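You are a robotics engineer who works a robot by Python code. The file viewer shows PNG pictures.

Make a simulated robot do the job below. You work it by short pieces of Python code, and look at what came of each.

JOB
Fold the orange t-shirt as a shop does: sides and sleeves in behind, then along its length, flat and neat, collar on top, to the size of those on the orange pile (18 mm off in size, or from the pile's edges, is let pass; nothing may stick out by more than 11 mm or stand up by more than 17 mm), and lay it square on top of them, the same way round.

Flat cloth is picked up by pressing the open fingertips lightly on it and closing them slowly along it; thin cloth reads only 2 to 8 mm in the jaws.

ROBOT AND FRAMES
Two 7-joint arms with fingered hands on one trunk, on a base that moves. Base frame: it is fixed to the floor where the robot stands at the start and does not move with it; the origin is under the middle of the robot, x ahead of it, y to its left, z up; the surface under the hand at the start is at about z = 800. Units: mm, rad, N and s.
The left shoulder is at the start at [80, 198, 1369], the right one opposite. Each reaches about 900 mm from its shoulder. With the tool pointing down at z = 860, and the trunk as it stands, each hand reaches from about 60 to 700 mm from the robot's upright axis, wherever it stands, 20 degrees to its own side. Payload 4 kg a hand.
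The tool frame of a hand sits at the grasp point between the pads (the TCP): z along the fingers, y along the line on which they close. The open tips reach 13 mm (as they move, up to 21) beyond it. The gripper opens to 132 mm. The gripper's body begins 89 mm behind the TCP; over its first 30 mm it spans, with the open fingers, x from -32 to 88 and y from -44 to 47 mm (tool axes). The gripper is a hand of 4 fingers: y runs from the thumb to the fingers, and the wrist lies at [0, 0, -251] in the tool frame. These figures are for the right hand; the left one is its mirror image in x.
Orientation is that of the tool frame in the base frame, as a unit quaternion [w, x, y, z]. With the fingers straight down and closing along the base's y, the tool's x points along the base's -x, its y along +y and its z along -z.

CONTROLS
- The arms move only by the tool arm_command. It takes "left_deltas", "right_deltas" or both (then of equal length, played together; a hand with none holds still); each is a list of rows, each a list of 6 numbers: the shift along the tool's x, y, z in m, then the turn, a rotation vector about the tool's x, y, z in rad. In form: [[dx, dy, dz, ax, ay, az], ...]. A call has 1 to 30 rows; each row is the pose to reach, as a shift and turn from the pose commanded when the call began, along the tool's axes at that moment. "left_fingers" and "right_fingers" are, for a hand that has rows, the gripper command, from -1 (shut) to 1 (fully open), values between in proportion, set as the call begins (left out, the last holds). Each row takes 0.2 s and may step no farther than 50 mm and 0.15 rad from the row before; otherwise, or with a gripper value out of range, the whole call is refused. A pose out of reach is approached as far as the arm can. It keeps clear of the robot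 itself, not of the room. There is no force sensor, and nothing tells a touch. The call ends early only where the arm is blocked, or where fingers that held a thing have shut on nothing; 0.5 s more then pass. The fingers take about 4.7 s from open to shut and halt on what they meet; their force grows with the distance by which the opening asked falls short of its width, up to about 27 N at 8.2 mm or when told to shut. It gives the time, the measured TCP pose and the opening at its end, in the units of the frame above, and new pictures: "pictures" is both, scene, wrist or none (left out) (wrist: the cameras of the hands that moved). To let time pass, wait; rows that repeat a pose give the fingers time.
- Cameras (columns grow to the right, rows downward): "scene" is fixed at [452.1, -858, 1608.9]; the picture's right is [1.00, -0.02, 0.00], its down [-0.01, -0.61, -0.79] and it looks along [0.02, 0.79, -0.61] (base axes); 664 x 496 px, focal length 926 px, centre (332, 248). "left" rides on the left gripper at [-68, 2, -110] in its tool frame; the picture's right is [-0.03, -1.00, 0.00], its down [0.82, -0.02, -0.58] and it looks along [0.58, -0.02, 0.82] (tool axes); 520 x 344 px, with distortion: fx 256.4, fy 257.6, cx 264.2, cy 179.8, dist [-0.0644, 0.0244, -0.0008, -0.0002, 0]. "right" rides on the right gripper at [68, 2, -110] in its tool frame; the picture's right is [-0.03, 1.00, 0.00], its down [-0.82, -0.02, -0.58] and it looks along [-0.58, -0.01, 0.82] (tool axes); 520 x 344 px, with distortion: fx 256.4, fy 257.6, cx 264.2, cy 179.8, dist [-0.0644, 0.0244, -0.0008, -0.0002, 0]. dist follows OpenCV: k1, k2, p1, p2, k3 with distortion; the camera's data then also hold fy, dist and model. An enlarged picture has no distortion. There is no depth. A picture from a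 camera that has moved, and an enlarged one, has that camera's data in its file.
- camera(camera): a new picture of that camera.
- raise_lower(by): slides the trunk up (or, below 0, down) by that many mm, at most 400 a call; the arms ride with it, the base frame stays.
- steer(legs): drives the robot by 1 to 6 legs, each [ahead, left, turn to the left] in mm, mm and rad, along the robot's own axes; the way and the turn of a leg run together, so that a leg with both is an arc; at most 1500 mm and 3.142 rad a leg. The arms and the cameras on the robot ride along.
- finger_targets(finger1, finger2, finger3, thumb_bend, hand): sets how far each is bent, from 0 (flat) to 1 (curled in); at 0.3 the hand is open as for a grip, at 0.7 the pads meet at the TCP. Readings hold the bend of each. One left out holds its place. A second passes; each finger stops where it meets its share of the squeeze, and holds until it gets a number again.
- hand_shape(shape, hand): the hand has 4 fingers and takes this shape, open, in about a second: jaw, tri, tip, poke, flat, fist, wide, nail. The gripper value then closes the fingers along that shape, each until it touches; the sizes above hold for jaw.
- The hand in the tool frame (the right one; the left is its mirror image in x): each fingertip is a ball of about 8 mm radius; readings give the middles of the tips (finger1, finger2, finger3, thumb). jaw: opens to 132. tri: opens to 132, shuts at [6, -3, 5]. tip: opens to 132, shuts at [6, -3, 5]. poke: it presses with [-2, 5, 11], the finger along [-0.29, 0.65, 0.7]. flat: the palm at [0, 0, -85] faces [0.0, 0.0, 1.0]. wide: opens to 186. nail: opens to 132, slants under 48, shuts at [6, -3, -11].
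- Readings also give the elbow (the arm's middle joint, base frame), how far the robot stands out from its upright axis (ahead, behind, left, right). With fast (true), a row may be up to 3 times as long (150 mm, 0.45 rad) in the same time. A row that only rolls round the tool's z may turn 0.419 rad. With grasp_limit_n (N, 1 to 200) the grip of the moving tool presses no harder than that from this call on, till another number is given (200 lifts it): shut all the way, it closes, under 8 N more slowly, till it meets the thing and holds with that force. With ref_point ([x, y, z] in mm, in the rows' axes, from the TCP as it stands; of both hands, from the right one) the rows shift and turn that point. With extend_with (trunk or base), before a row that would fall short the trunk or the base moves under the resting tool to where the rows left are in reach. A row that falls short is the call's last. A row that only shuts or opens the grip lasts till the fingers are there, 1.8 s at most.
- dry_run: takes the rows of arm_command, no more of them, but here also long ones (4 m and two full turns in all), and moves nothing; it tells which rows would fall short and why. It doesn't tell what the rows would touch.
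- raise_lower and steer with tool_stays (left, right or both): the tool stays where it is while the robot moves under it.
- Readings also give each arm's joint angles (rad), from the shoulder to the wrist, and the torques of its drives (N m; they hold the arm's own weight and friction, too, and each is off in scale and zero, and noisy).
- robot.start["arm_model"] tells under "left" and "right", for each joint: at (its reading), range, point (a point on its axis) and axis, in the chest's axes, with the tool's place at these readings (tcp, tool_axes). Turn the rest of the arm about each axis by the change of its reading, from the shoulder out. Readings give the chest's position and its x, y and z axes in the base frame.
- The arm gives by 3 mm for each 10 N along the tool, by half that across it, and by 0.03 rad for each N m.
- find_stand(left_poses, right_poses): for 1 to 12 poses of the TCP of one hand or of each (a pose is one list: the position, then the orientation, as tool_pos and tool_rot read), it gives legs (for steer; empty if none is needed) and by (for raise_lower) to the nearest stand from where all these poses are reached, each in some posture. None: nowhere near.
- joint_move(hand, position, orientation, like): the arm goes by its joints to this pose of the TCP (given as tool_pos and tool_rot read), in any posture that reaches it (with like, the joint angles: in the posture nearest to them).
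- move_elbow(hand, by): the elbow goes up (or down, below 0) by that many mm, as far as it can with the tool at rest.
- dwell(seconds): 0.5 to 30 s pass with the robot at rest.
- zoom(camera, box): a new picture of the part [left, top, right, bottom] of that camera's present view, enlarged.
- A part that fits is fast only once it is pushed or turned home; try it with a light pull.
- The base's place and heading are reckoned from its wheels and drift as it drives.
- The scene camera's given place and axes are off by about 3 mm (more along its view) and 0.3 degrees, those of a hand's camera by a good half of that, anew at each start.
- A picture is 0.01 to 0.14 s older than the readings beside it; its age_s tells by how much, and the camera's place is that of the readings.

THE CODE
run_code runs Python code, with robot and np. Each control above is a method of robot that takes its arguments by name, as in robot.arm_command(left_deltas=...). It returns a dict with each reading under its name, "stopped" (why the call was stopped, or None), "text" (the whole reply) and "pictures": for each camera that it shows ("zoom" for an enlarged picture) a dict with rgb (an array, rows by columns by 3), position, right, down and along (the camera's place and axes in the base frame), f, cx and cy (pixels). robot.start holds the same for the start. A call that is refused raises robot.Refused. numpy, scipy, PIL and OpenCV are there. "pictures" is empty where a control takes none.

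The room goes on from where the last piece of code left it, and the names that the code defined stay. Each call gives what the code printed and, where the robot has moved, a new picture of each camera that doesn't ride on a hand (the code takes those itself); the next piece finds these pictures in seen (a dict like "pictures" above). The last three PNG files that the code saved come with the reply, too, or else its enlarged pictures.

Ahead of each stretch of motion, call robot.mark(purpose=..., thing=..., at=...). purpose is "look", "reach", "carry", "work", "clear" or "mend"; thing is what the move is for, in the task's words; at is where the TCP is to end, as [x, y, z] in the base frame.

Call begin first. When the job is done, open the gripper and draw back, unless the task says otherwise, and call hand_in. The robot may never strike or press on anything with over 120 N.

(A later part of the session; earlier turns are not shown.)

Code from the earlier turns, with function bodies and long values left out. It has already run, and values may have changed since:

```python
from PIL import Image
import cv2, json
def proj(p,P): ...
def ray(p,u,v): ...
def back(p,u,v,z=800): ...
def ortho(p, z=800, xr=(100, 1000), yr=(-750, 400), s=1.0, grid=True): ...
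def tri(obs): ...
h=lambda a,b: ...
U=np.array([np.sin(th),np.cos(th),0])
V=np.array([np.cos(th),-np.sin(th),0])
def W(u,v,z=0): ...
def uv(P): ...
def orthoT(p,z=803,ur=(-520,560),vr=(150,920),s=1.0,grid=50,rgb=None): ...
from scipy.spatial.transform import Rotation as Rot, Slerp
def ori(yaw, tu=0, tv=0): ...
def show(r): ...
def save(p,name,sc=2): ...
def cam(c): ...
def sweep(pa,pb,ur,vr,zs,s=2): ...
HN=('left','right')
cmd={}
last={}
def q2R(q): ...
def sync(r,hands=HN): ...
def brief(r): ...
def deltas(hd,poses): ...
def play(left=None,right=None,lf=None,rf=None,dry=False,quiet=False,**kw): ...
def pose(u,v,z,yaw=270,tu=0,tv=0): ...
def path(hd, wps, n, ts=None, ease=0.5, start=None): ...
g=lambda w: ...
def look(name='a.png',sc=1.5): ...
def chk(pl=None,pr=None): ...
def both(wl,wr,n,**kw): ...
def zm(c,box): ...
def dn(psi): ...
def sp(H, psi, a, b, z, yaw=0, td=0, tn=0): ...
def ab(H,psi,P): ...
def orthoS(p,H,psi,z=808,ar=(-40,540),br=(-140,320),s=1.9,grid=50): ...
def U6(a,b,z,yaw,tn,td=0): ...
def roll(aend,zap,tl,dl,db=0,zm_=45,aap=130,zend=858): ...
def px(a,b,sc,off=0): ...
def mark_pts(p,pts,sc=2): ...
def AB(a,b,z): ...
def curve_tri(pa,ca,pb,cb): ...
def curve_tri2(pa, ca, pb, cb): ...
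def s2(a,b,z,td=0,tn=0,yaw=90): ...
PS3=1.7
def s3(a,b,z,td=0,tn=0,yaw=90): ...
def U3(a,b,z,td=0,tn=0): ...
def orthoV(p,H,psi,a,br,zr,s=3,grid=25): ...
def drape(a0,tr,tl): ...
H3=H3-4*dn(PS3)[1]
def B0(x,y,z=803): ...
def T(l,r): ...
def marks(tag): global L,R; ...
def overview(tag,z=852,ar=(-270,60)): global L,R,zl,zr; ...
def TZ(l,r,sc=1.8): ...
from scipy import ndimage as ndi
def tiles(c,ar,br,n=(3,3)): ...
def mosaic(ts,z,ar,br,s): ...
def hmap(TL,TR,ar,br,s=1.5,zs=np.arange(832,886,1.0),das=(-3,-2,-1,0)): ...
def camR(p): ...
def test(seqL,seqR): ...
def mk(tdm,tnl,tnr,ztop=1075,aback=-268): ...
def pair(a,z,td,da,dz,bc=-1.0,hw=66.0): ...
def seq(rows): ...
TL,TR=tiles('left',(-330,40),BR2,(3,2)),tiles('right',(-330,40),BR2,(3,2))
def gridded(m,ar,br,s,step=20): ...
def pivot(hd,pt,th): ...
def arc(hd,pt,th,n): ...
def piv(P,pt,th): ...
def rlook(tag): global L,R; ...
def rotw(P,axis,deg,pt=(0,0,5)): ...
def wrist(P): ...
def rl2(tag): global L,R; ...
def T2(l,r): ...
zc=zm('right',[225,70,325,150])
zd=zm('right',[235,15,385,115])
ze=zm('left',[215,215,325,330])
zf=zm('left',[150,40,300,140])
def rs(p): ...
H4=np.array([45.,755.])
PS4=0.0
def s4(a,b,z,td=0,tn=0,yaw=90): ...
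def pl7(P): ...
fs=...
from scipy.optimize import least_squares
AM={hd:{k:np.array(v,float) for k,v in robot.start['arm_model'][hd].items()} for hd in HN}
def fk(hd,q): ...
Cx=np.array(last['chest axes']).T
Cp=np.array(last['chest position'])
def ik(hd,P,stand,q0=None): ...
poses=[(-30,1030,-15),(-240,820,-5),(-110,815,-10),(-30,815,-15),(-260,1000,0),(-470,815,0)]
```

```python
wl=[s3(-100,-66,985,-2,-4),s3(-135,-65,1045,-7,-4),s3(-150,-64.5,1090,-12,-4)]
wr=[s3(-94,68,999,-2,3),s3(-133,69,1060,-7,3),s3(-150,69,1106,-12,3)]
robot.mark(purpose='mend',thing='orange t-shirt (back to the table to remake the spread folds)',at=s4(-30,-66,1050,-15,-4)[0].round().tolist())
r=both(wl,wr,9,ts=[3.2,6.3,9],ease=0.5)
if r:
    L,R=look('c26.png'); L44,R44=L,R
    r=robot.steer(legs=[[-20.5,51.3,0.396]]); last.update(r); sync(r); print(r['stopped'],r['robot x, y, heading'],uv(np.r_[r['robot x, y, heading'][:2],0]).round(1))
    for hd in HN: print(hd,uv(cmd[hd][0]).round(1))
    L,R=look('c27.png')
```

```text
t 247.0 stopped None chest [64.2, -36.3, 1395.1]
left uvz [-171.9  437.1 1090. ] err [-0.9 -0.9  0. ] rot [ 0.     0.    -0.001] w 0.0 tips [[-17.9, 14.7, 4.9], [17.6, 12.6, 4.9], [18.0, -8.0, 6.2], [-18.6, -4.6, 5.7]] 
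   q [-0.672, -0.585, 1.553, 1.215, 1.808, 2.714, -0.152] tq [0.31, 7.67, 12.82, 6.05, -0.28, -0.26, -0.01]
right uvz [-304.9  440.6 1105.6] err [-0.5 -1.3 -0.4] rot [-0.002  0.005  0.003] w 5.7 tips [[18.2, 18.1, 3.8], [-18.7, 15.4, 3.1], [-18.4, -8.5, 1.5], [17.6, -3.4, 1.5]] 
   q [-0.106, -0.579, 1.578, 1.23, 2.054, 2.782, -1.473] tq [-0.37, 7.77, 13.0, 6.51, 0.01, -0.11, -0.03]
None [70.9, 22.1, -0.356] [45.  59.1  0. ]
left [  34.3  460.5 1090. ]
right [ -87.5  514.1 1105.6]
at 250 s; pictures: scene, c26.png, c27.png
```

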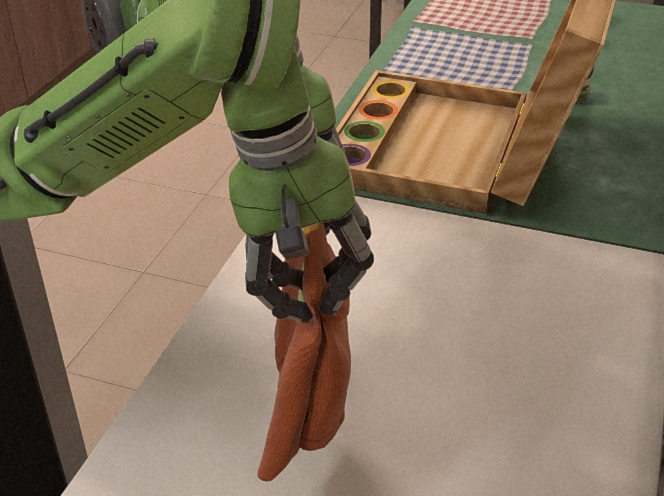

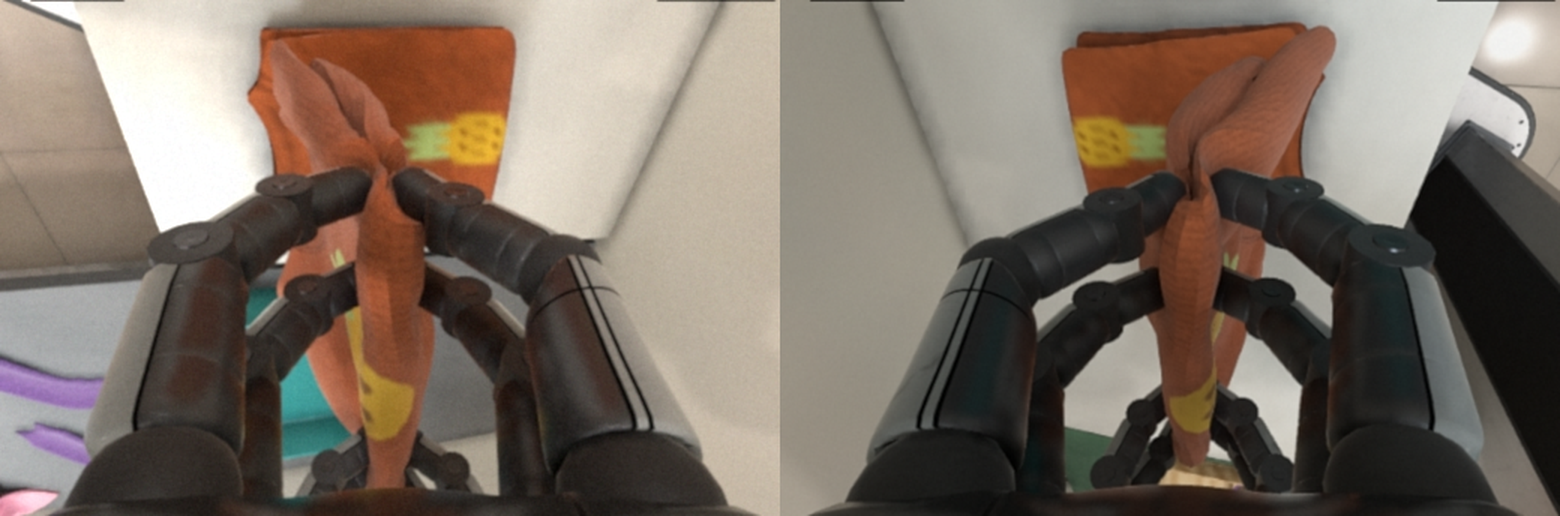

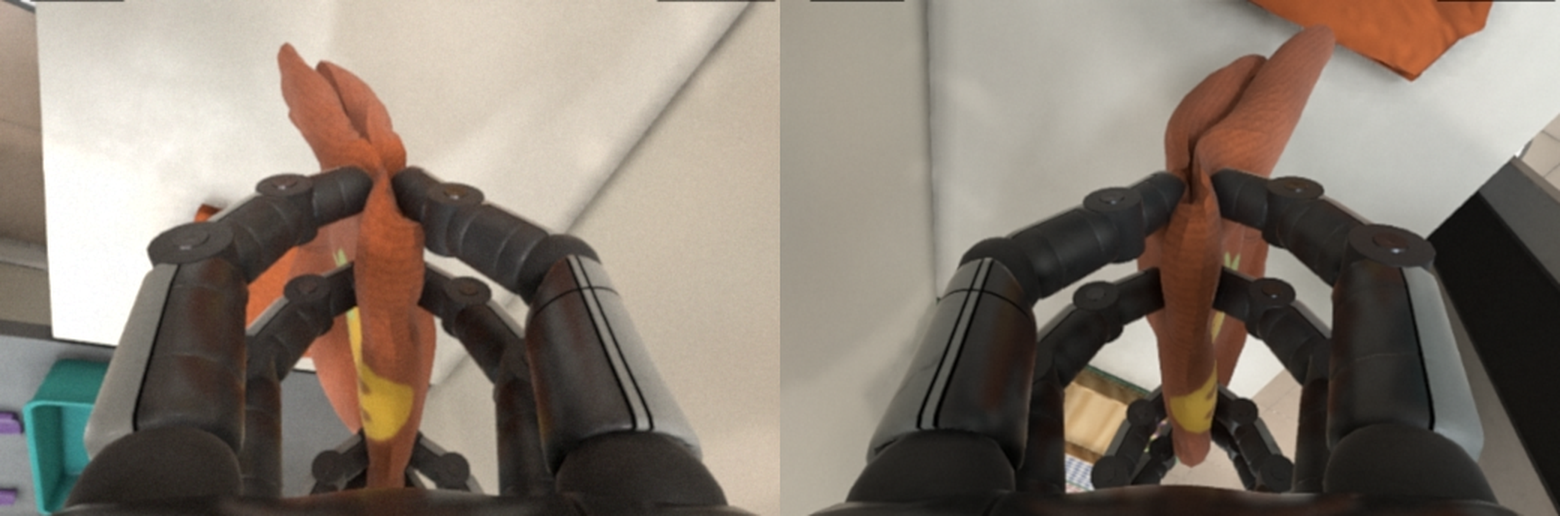

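```python
zs=zm('scene',[220,290,400,490]); save(zs,'zs.png',2)
zr=zm('right',[230,0,400,110])
save(zr,'z.png',2)
```

```text
at 250 s; pictures: zs.png, z.png
```

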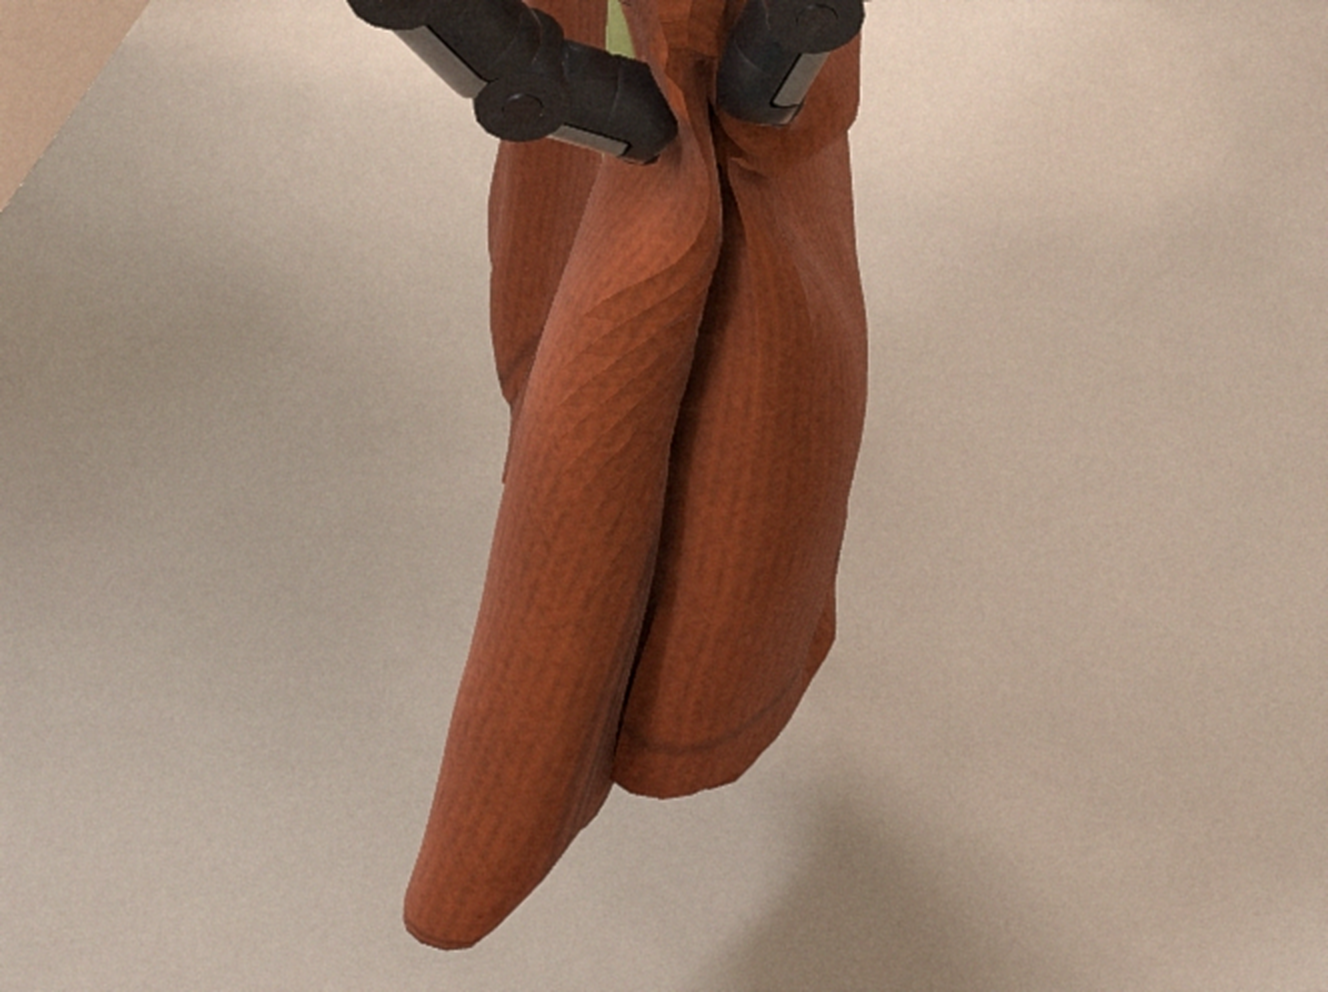

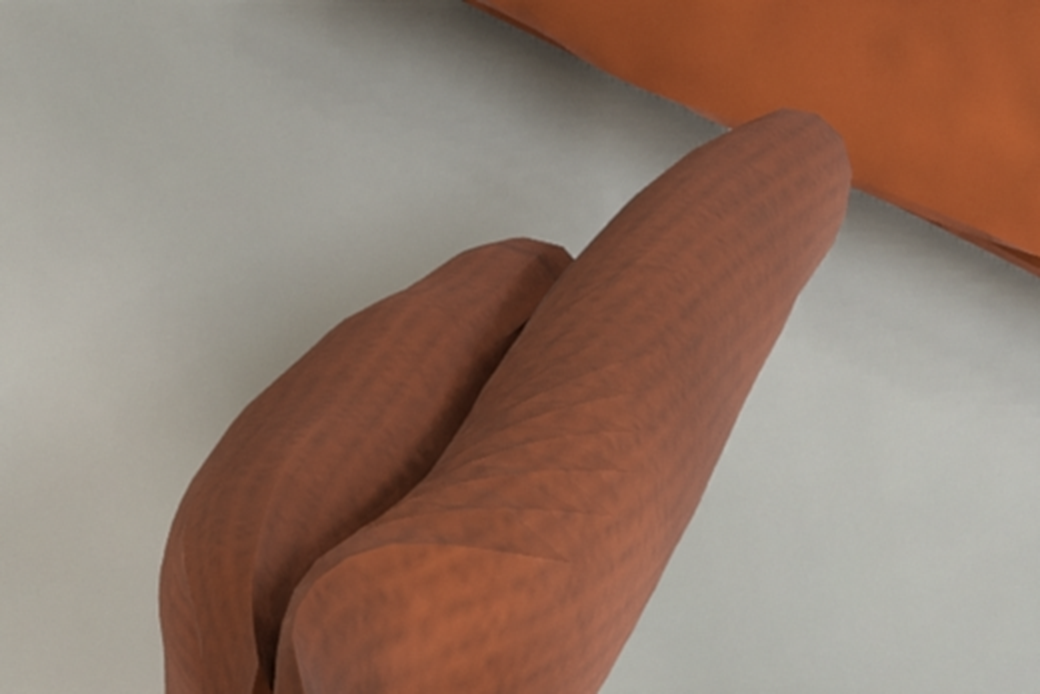

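```python
print('wall',[uv(back(R,*px(x,y,1.5,520),800.7)).round() for x,y in ((927,30),(935,270))],[uv(back(L,*px(x,y,1.5),800.7)).round() for x,y in ((740,25),(600,200))])
print('near edge',[uv(back(L,*px(x,y,1.5),800.7)).round() for x,y in ((38,20),(48,300))])
def pr4(a,z,td,da,dz,psi=0,bc=0,hw=66.7):
    c=np.array(H4)+np.array([-bc,a]); 
    return sp(c,psi,da/2,-hw,z+dz/2,90,td,-4), sp(c,psi,-da/2,hw,z-dz/2,90,td,3)
def seq4(rows):
    ps=[pr4(*r_) for r_ in rows]; return [p[0] for p in ps],[p[1] for p in ps]
print(dn(0), uv(s4(0,66,900)[0]), uv(pr4(0,900,0,0,0)[1][0]))
wl,wr=seq4([(-130,1090,-15,0,-16,10,30),(10,1062,-20,0,-16,0,2),(40,1036,-20,0,-16,0,0)])
pl_=path('left',wl,14,ts=[6,11.5,14],ease=0.5); pr_=path('right',wr,14,ts=[6,11.5,14],ease=0.5)
print(chk(pl_,pr_))
wl2,wr2=seq4([(40,1036,-20,0,-16),(-30,1008,-17,3,-14),(-95,960,-12,7,-11),(-150,895,-8,12,-7),(-195,826,-8,18,0)])
print(chk(wl+wl2[1:],wr+wr2[1:]))
```

```text
wall [array([ 16., 840., 801.]), array([402., 844., 801.])] [array([248., 849., 801.]), array([ 22., 849., 801.])]
near edge [array([-23., 243., 801.]), array([-327.,  237.,  801.])]
(array([0., 1.]), array([-1.,  0.])) [-21. 755. 900.] [-21.7 755.  900. ]
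(True, '')
(True, '')
at 250 s; pictures: scene
```

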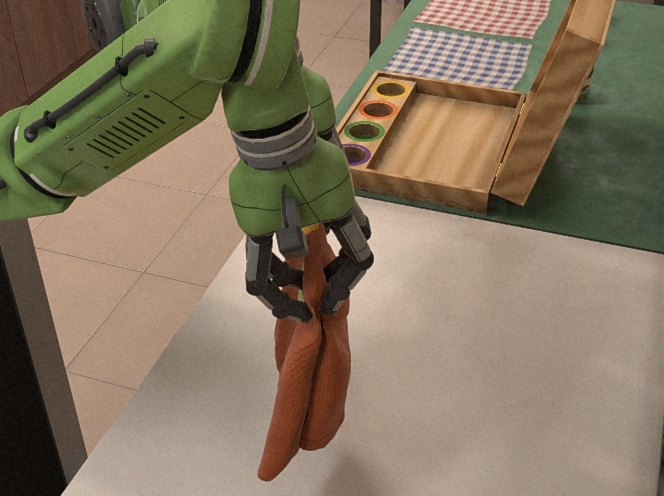

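```python
robot.mark(purpose='mend',thing='orange t-shirt (lay it print-down on the table to remake the folds)',at=wl2[-1][0].round().tolist())
r=play(pl_,pr_)
save(zm('scene',[380,200,664,470]),'zs.png',1.6)
wl2,wr2=seq4([(-30,1010,-17,3,-14),(-95,960,-12,7,-11),(-148,895,-8,12,-7),(-192,828,-8,18,0)])
r=both(wl2,wr2,17,ts=[4.5,8.5,12.5,17],ease=0.5)
if r: L,R=look('c28.png')
```

```text
t 253.6 stopped None chest [77.3, 17.7, 1391.5]
left uvz [ 110.9  796.3 1027.8] err [-0.8  1.3 -0.2] rot [ 0.003 -0.004  0.003] w 0.0 tips [[-17.9, 14.7, 4.9], [17.6, 12.6, 4.9], [18.0, -8.0, 6.2], [-18.9, -3.3, 5.3]] 
   q [-0.188, 0.635, 0.569, 0.602, 2.608, 1.744, -0.339] tq [0.44, 19.0, 14.36, 7.27, -0.06, -0.34, -0.1]
right uvz [ -21.5  795.5 1043.3] err [ 0.2  0.5 -0.7] rot [0.002 0.002 0.   ] w 5.5 tips [[18.1, 16.6, 4.4], [-18.7, 15.4, 3.1], [-18.3, -8.6, 1.3], [17.6, -3.4, 1.5]] 
   q [-0.216, 0.667, 0.562, 0.606, 2.566, 1.785, -0.347] tq [-0.22, 20.16, 14.69, 8.1, -0.13, -0.36, 0.0]
t 258.4 stopped None chest [73.7, 18.8, 1395.0]
left uvz [110.8 573.1 830.4] err [-0.9  1.1  2.4] rot [-0.001  0.001 -0.004] w 0.0 tips [[-17.8, 15.8, 5.3], [17.6, 12.6, 4.9], [18.0, -8.0, 6.2], [-18.9, -3.3, 5.3]] 
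   q [-0.269, -0.117, 0.705, 1.005, 2.641, 1.726, -0.26] tq [1.17, 8.3, 9.31, 4.55, -0.24, -0.01, -0.04]
right uvz [-22.1 554.5 829.7] err [-0.4  0.5  1.7] rot [-0.003  0.002 -0.002] w 5.5 tips [[18.9, 18.7, 4.0], [-18.7, 15.4, 3.1], [-18.3, -8.5, 0.1], [17.2, -1.0, 2.2]] 
   q [-0.314, -0.157, 0.689, 1.079, 2.608, 1.754, -0.232] tq [0.26, 8.16, 9.86, 6.18, -0.2, -0.09, 0.02]
at 259 s; pictures: scene, zs.png, c28.png
```

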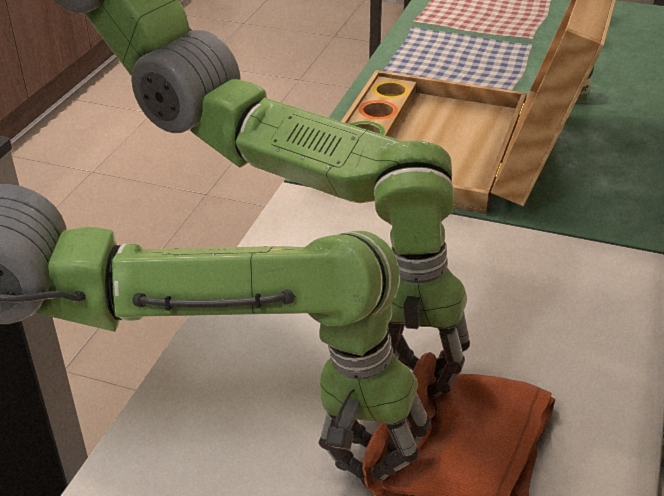

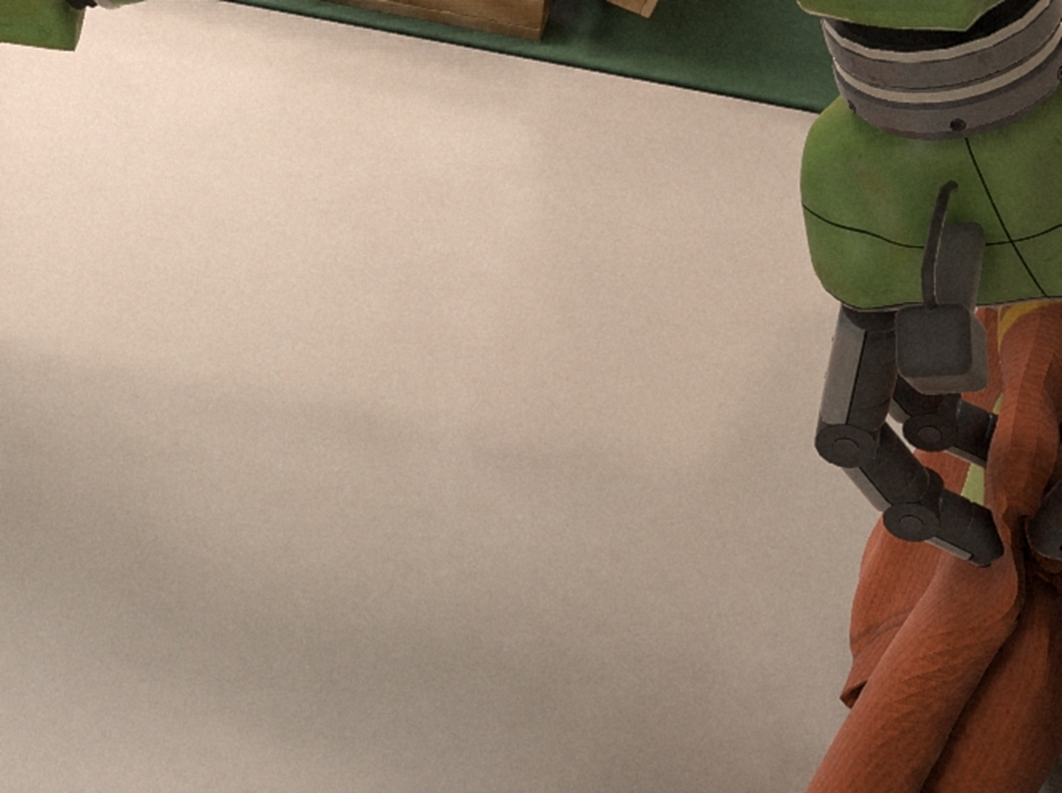

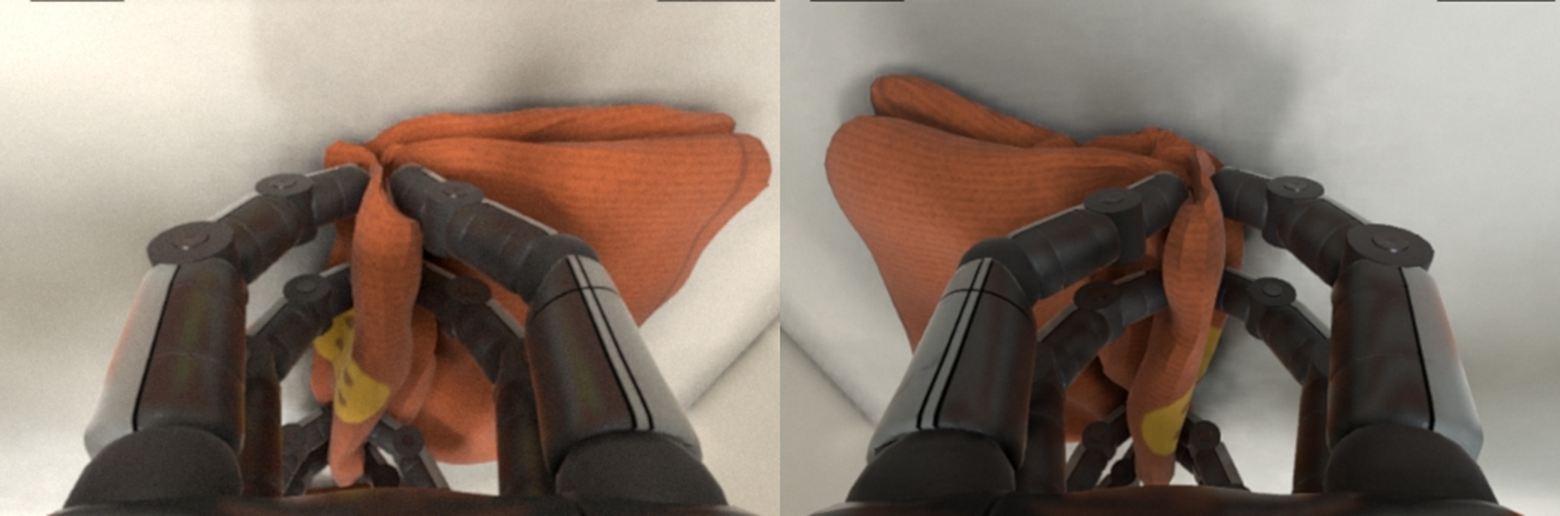

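```python
wl,wr=seq4([(-211,836,-8,18,0),(-230,846,-8,18,0),(-232,875,-8,12,0),(-190,950,-8,0,0),(-120,985,-10,0,0)])
robot.mark(purpose='clear',thing='orange t-shirt',at=wl[-1][0].round().tolist())
r=both(wl,wr,19,ts=[7,11,13,16,19],ease=0.1,lf=g(50),rf=g(50))
def view4(tag,z=812,ar=(-330,60),br=(-150,150),s=2.0):
    global L,R,Sx
    L,R=look(tag+'.png'); Sx=cam('scene')
    ims=[gridded(mosaic4([p],z,ar,br,s),ar,br,s) for p in (L,R,Sx)]
    Image.fromarray(np.hstack(ims)).save(tag+'o.png')
def mosaic4(ts,z,ar,br,s):
    global H3,PS3
    h,p=H3,PS3; H3,PS3=H4,PS4
    try: return mosaic(ts,z,ar,br,s)
    finally: H3,PS3=h,p
ab4=lambda P: ab(H4,PS4,np.array(P,float))
if r: view4('c29')
```

```text
t 263.4 stopped None chest [76.4, 18.1, 1394.8]
left uvz [111.8 635.6 984.9] err [ 0.1  0.6 -0.1] rot [0.005 0.002 0.004] w 49.3 tips [[-18.1, 32.9, 4.8], [17.8, 33.3, 4.7], [17.9, -33.7, 4.6], [-18.8, -32.1, 4.3]] 
   q [-0.237, 0.012, 0.958, 0.953, 2.414, 2.161, -0.499] tq [0.08, 12.49, 13.58, 6.75, 0.0, -0.18, 0.0]
right uvz [-22.  635.5 984.9] err [-0.3  0.5 -0.1] rot [ 0.004 -0.003 -0.004] w 49.7 tips [[18.1, 33.3, 5.3], [-18.3, 32.2, 5.3], [-17.9, -33.2, 4.0], [18.3, -33.0, 5.1]] 
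   q [-0.271, 0.047, 0.918, 0.963, 2.382, 2.175, -0.496] tq [-0.65, 13.35, 13.84, 7.55, -0.07, -0.31, 0.03]
at 263 s; pictures: scene, c29.png, c29o.png
```

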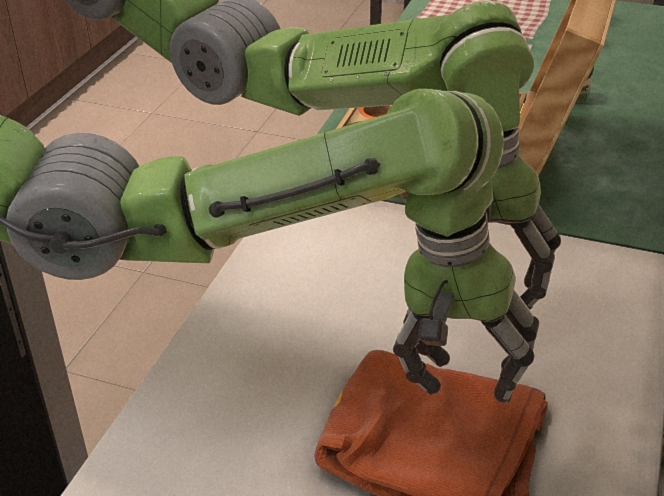

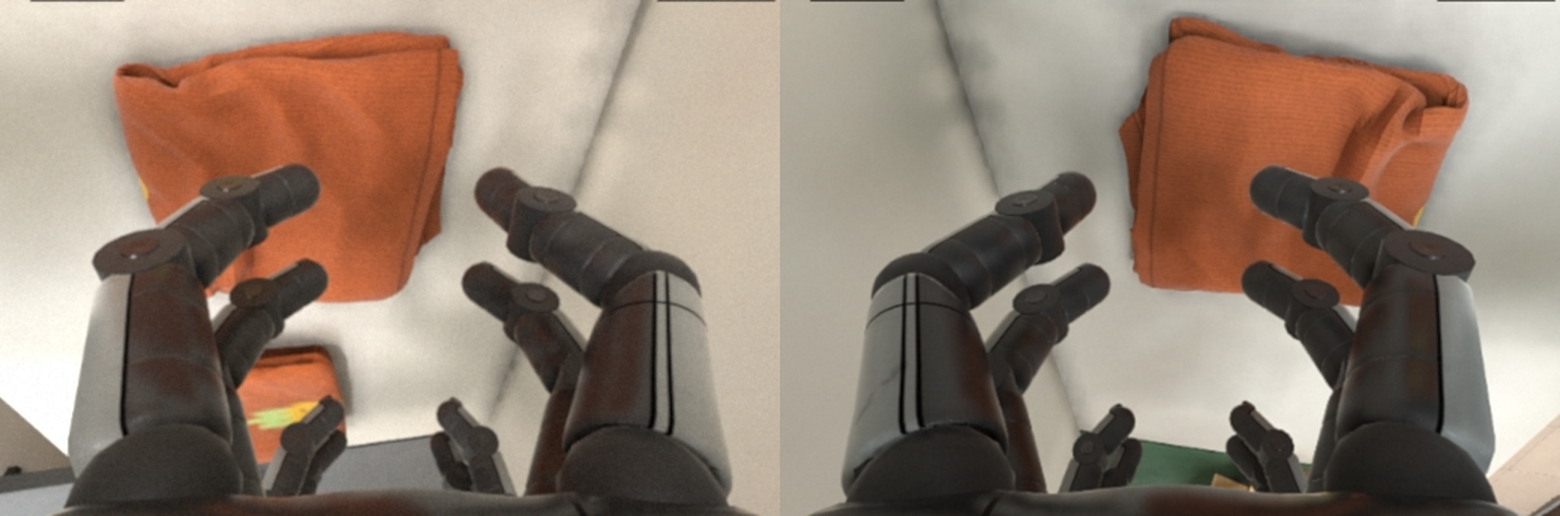

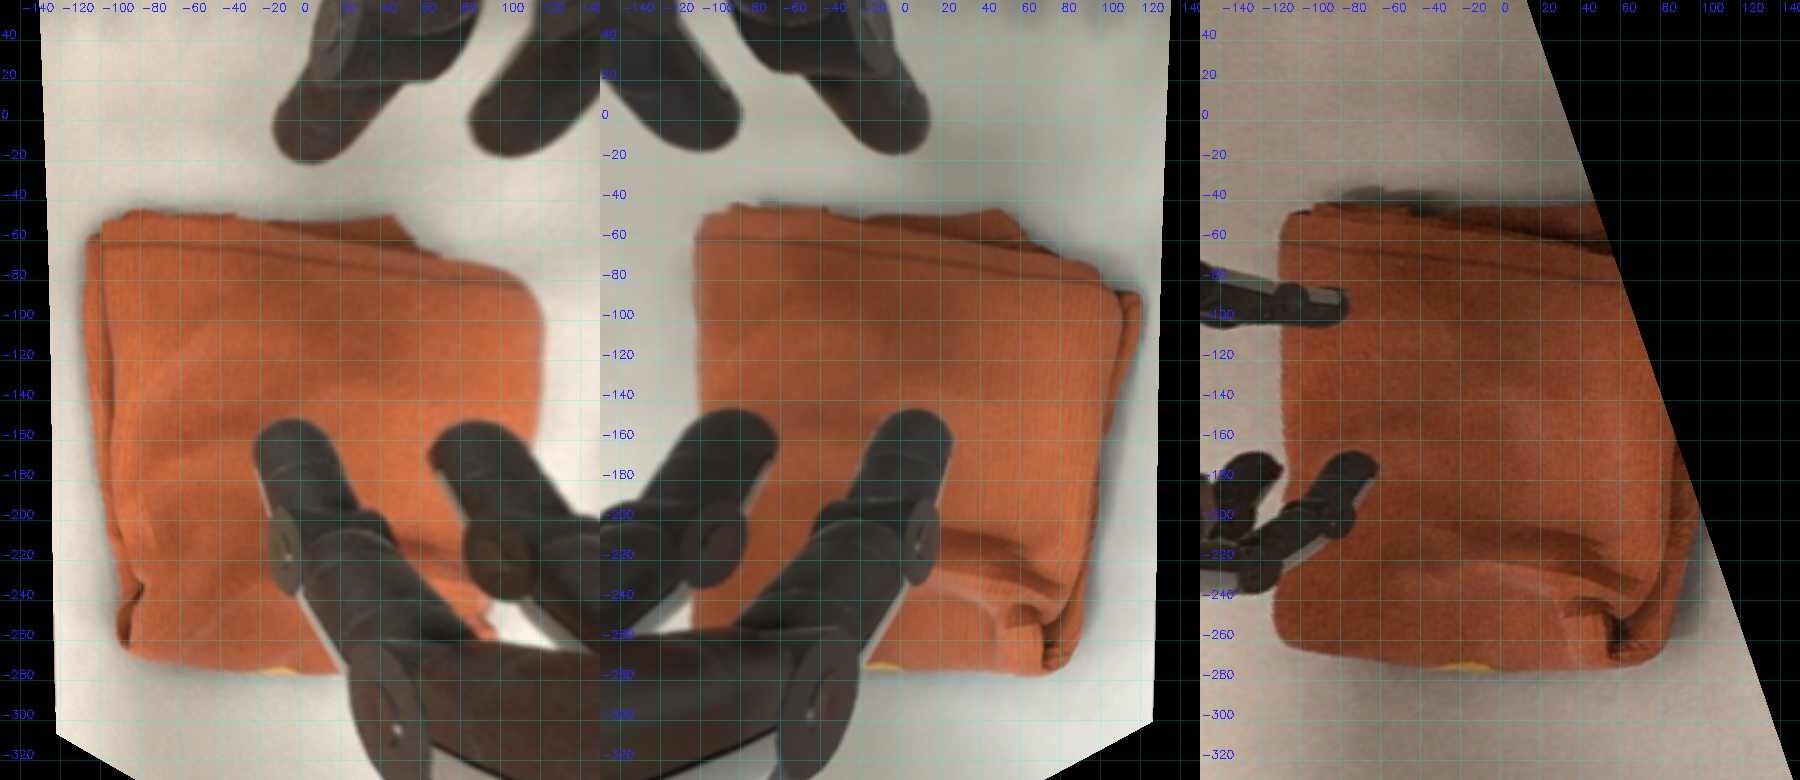

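```python
import contextlib
@contextlib.contextmanager
def frame(Hn,Pn):
    global H3,PS3
    h,p=H3,PS3; H3,PS3=Hn,Pn
    try: yield
    finally: H3,PS3=h,p
def tiles2(c,ar,br,zr_,n=(3,2)):
    p=cam(c); q=proj(p,np.array([s3(a,b,z)[0] for a in ar for b in br for z in zr_]))
    hh,ww=p['rgb'].shape[:2]
    x0,y0=np.maximum(q.min(0),0); x1,y1=np.minimum(q.max(0),[ww-1,hh-1])
    w=(x1-x0)/n[0]; h=(y1-y0)/n[1]
    return [zm(c,[int(max(x0+i*w-4,0)),int(max(y0+j*h-4,0)),int(min(x0+(i+1)*w+4,ww)),int(min(y0+(j+1)*h+4,hh))]) for i in range(n[0]) for j in range(n[1])]
def heights(ar,br,z0,z1,tag,n=(3,2),zv=None,das=(-5,-4,-3,-2,-1)):
    global TL,TR
    TL,TR=tiles2('left',ar,br,(z0,z1),n),tiles2('right',ar,br,(z0,z1),n)
    Hm_,Cf_,C_=hmap(TL,TR,ar,br,zs=np.arange(z0,z1,1.0),das=das)
    print('da scores',[round(float(C_[k].max(0).mean()),3) for k in range(len(C_))])
    Hf=ndi.median_filter(Hm_,9); s=3.0
    col=cv2.applyColorMap(((Hf-z0)/(z1-z0)*255).astype(np.uint8),cv2.COLORMAP_JET)[...,::-1].copy(); col[Cf_<0.3]//=3
    col=gridded(cv2.resize(col,None,fx=2,fy=2,interpolation=cv2.INTER_NEAREST).astype(np.float32),ar,br,s)
    for a in range(int(np.ceil(ar[0]/20)*20)+10,ar[1]-5,20):
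        for b in range(int(np.ceil(br[0]/20)*20)+10,br[1]-5,20):
            i,j=int((ar[1]-a)*1.5),int((b-br[0])*1.5)
            if Cf_[i,j]>0.3: cv2.putText(col,str(int(Hf[i,j]-800)),(int((b-br[0])*s)-8,int((ar[1]-a)*s)+4),0,0.42,(0,0,0),1)
    zv=zv or (z0+z1)/2
    ml,mr=[gridded(mosaic(t,zv,ar,br,s),ar,br,s) for t in (TL,TR)]
    hh=min(col.shape[0],ml.shape[0]); ww=min(col.shape[1],ml.shape[1])
    Image.fromarray(np.hstack([ml[:hh,:ww],mr[:hh,:ww]])).save(tag+'m.png'); Image.fromarray(col).save(tag+'h.png')
    return Hf,Cf_
with frame(H4,PS4): Hq,Cq=heights((-160,-20),(-130,135),800,842,'c29',n=(2,3),zv=818)
save(zm('scene',[300,340,570,496]),'zs.png',2)
```

```text
da scores [0.278, 0.308, 0.349, 0.399, 0.349]
at 263 s; pictures: c29m.png, c29h.png, zs.png
```

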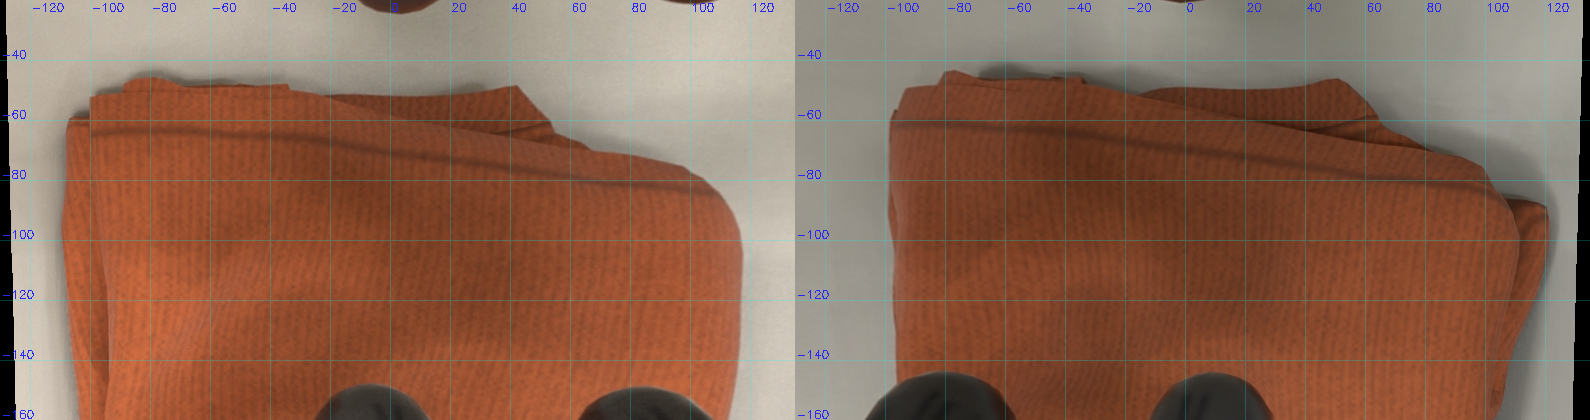

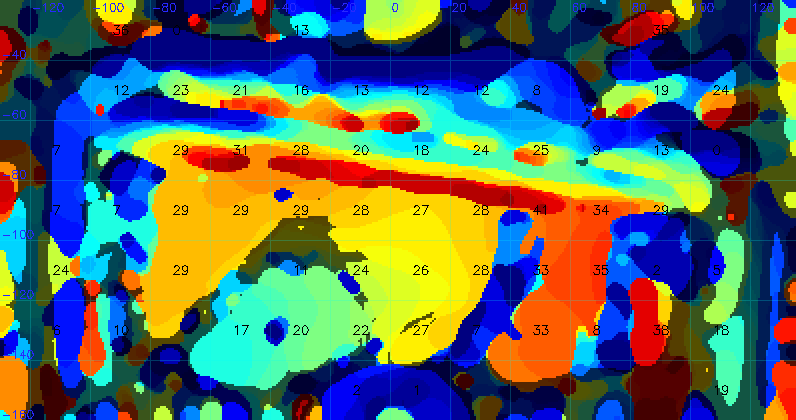

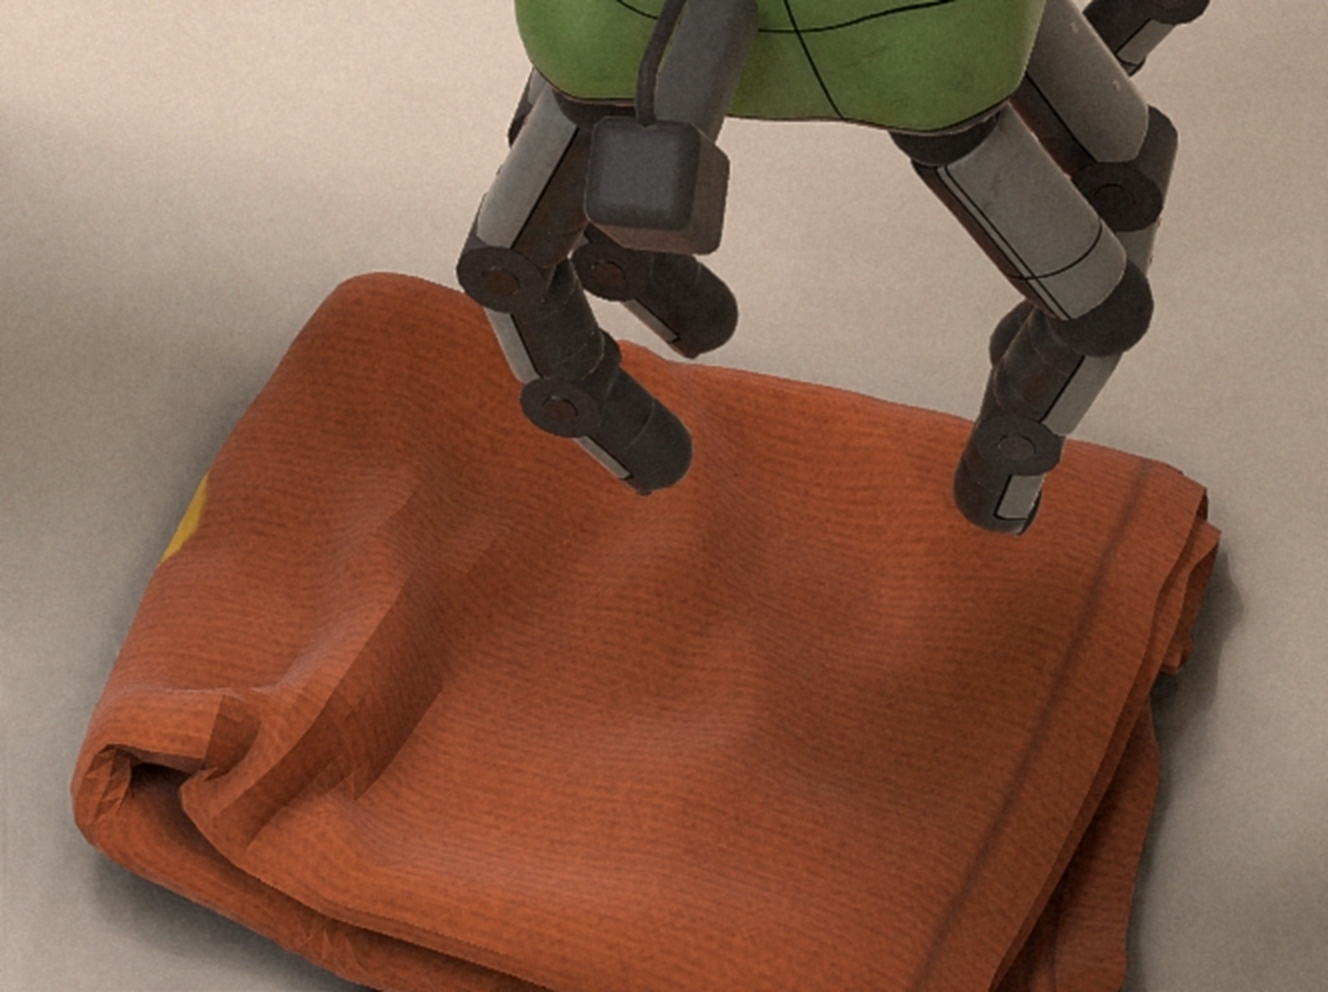

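```python
def tryp(wl,wr,n,**kw):
    pl=path('left',wl,n,**kw); pr=path('right',wr,n,**kw); return chk(pl,pr)
for td in (0,-3,-6):
    wl=[s4(-62,-60,880,td,-4),s4(-58,-60,830.5,td,-4)]; wr=[s4(-78,70,880,td,3),s4(-75.5,70,832.5,td,3)]
    ok,t=tryp(wl,wr,11,ts=[6.5,11],ease=0.5); print(td,ok,t[:200])
    if ok: TD=td; break
if ok:
    robot.mark(purpose='mend',thing='hem of the orange t-shirt',at=wl[-1][0].round().tolist())
    r=both(wl,wr,11,ts=[6.5,11],ease=0.5,lf=g(30),rf=g(32))
    L,R=look('c30.png'); save(zm('scene',[440,370,620,496]),'zs.png',2)
```

```text
0 True 
t 266.7 stopped None chest [76.9, 17.8, 1394.9]
left uvz [103.9 699.9 829.6] err [-1.1  2.9 -0.9] rot [-0.002  0.003 -0.001] w 28.6 tips [[-18.5, 23.1, 5.2], [17.7, 22.6, 5.0], [18.8, -23.2, 4.6], [-18.9, -22.7, 5.7]] 
   q [-0.204, 0.976, -0.08, 0.316, 2.81, 1.41, -0.216] tq [0.48, 19.45, 12.2, 5.7, 0.05, 0.0, -0.04]
right uvz [-24.7 679.4 832.2] err [ 0.3 -0.1 -0.3] rot [-0.002  0.003  0.002] w 32.1 tips [[18.3, 23.5, 4.7], [-18.5, 24.2, 5.2], [-18.0, -24.4, 5.1], [17.9, -23.8, 5.2]] 
   q [-0.222, 0.674, 0.208, 0.478, 2.719, 1.604, -0.276] tq [-0.2, 18.88, 12.39, 6.52, 0.02, -0.15, -0.01]
at 267 s; pictures: scene, c30.png, zs.png
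```

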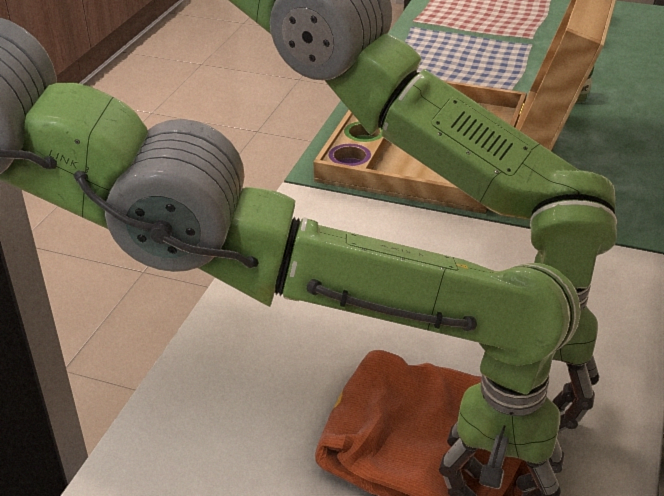

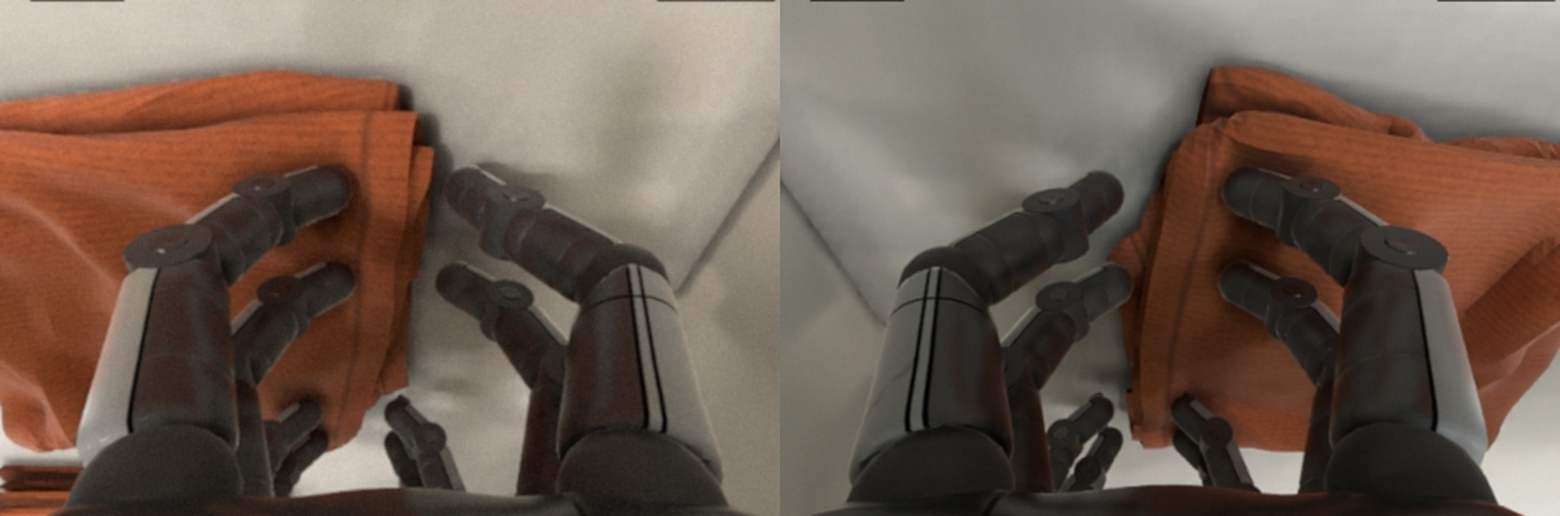

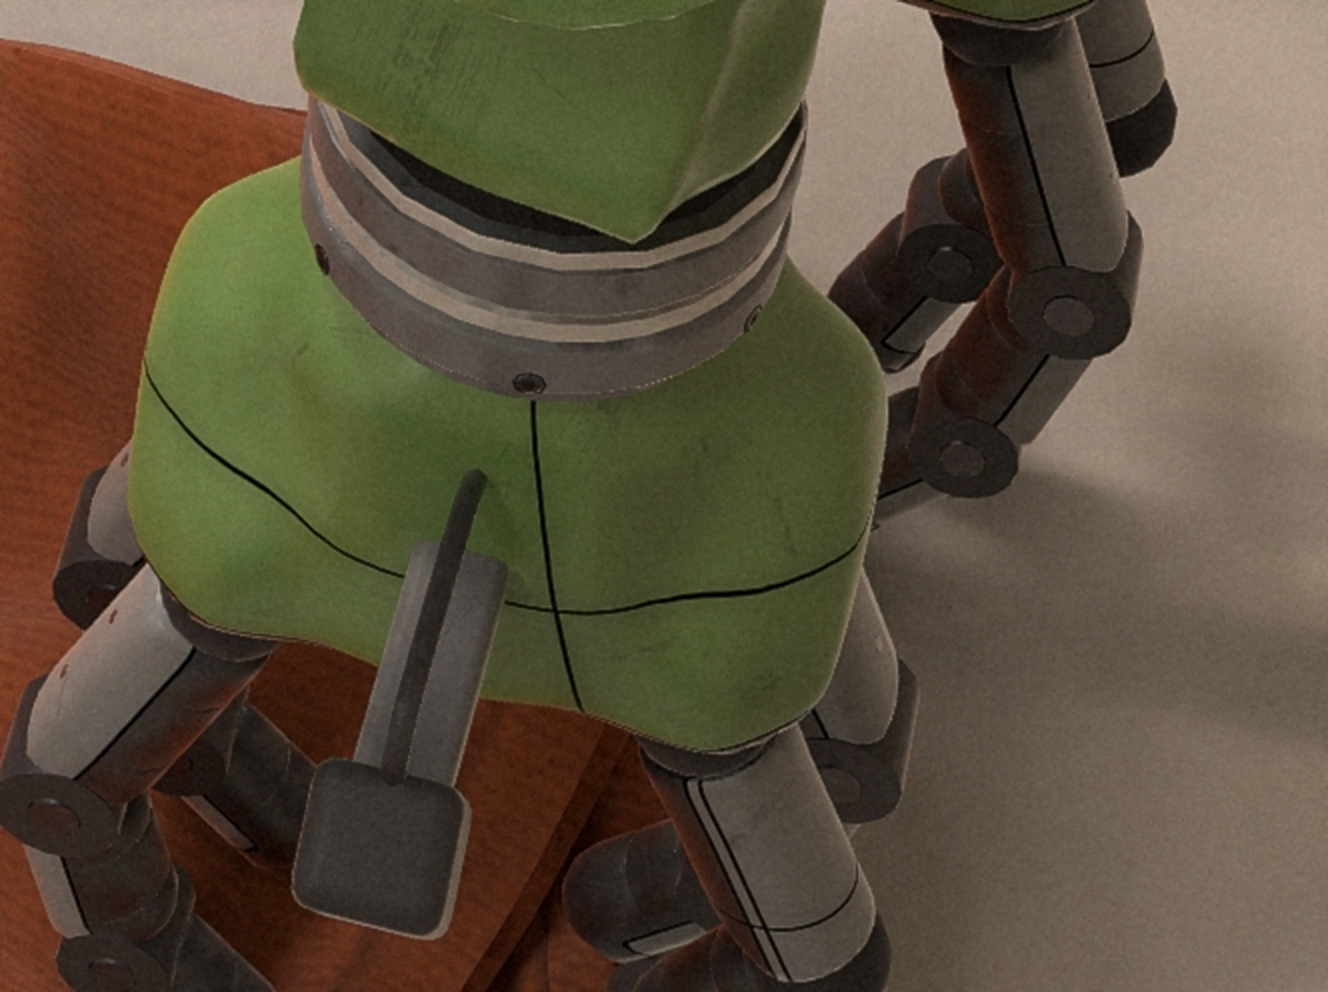

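```python
za=zm('left',[225,45,345,165]); zb=zm('right',[190,215,290,315]); zc=zm('left',[185,215,305,315]); zd=zm('right',[205,35,325,195])
Image.fromarray(np.vstack([np.hstack([za['rgb'],zb['rgb']]),np.hstack([zc['rgb'],zd['rgb']])])).resize((1872,1249),Image.LANCZOS).save('z.png')
for hd in HN:
    Pt=np.array(last[hd+'_tool_pos']); Rt=q2R(last[hd+'_tool_rot']); print(hd,[ab4(Pt+Rt@np.array(t)) for t in last[hd+'_fingertips']])
```

```text
left [array([-78.2, -77.1, 823.1]), array([-77.7, -41. , 825.8]), array([-31.9, -39.9, 826.3]), array([-32.4, -77.4, 822.7])]
right [array([-99. ,  87.8, 826.5]), array([-99.8,  51. , 828. ]), array([-51.2,  51.4, 828.1]), array([-51.7,  87.3, 826.1])]
at 267 s; pictures: z.png
```

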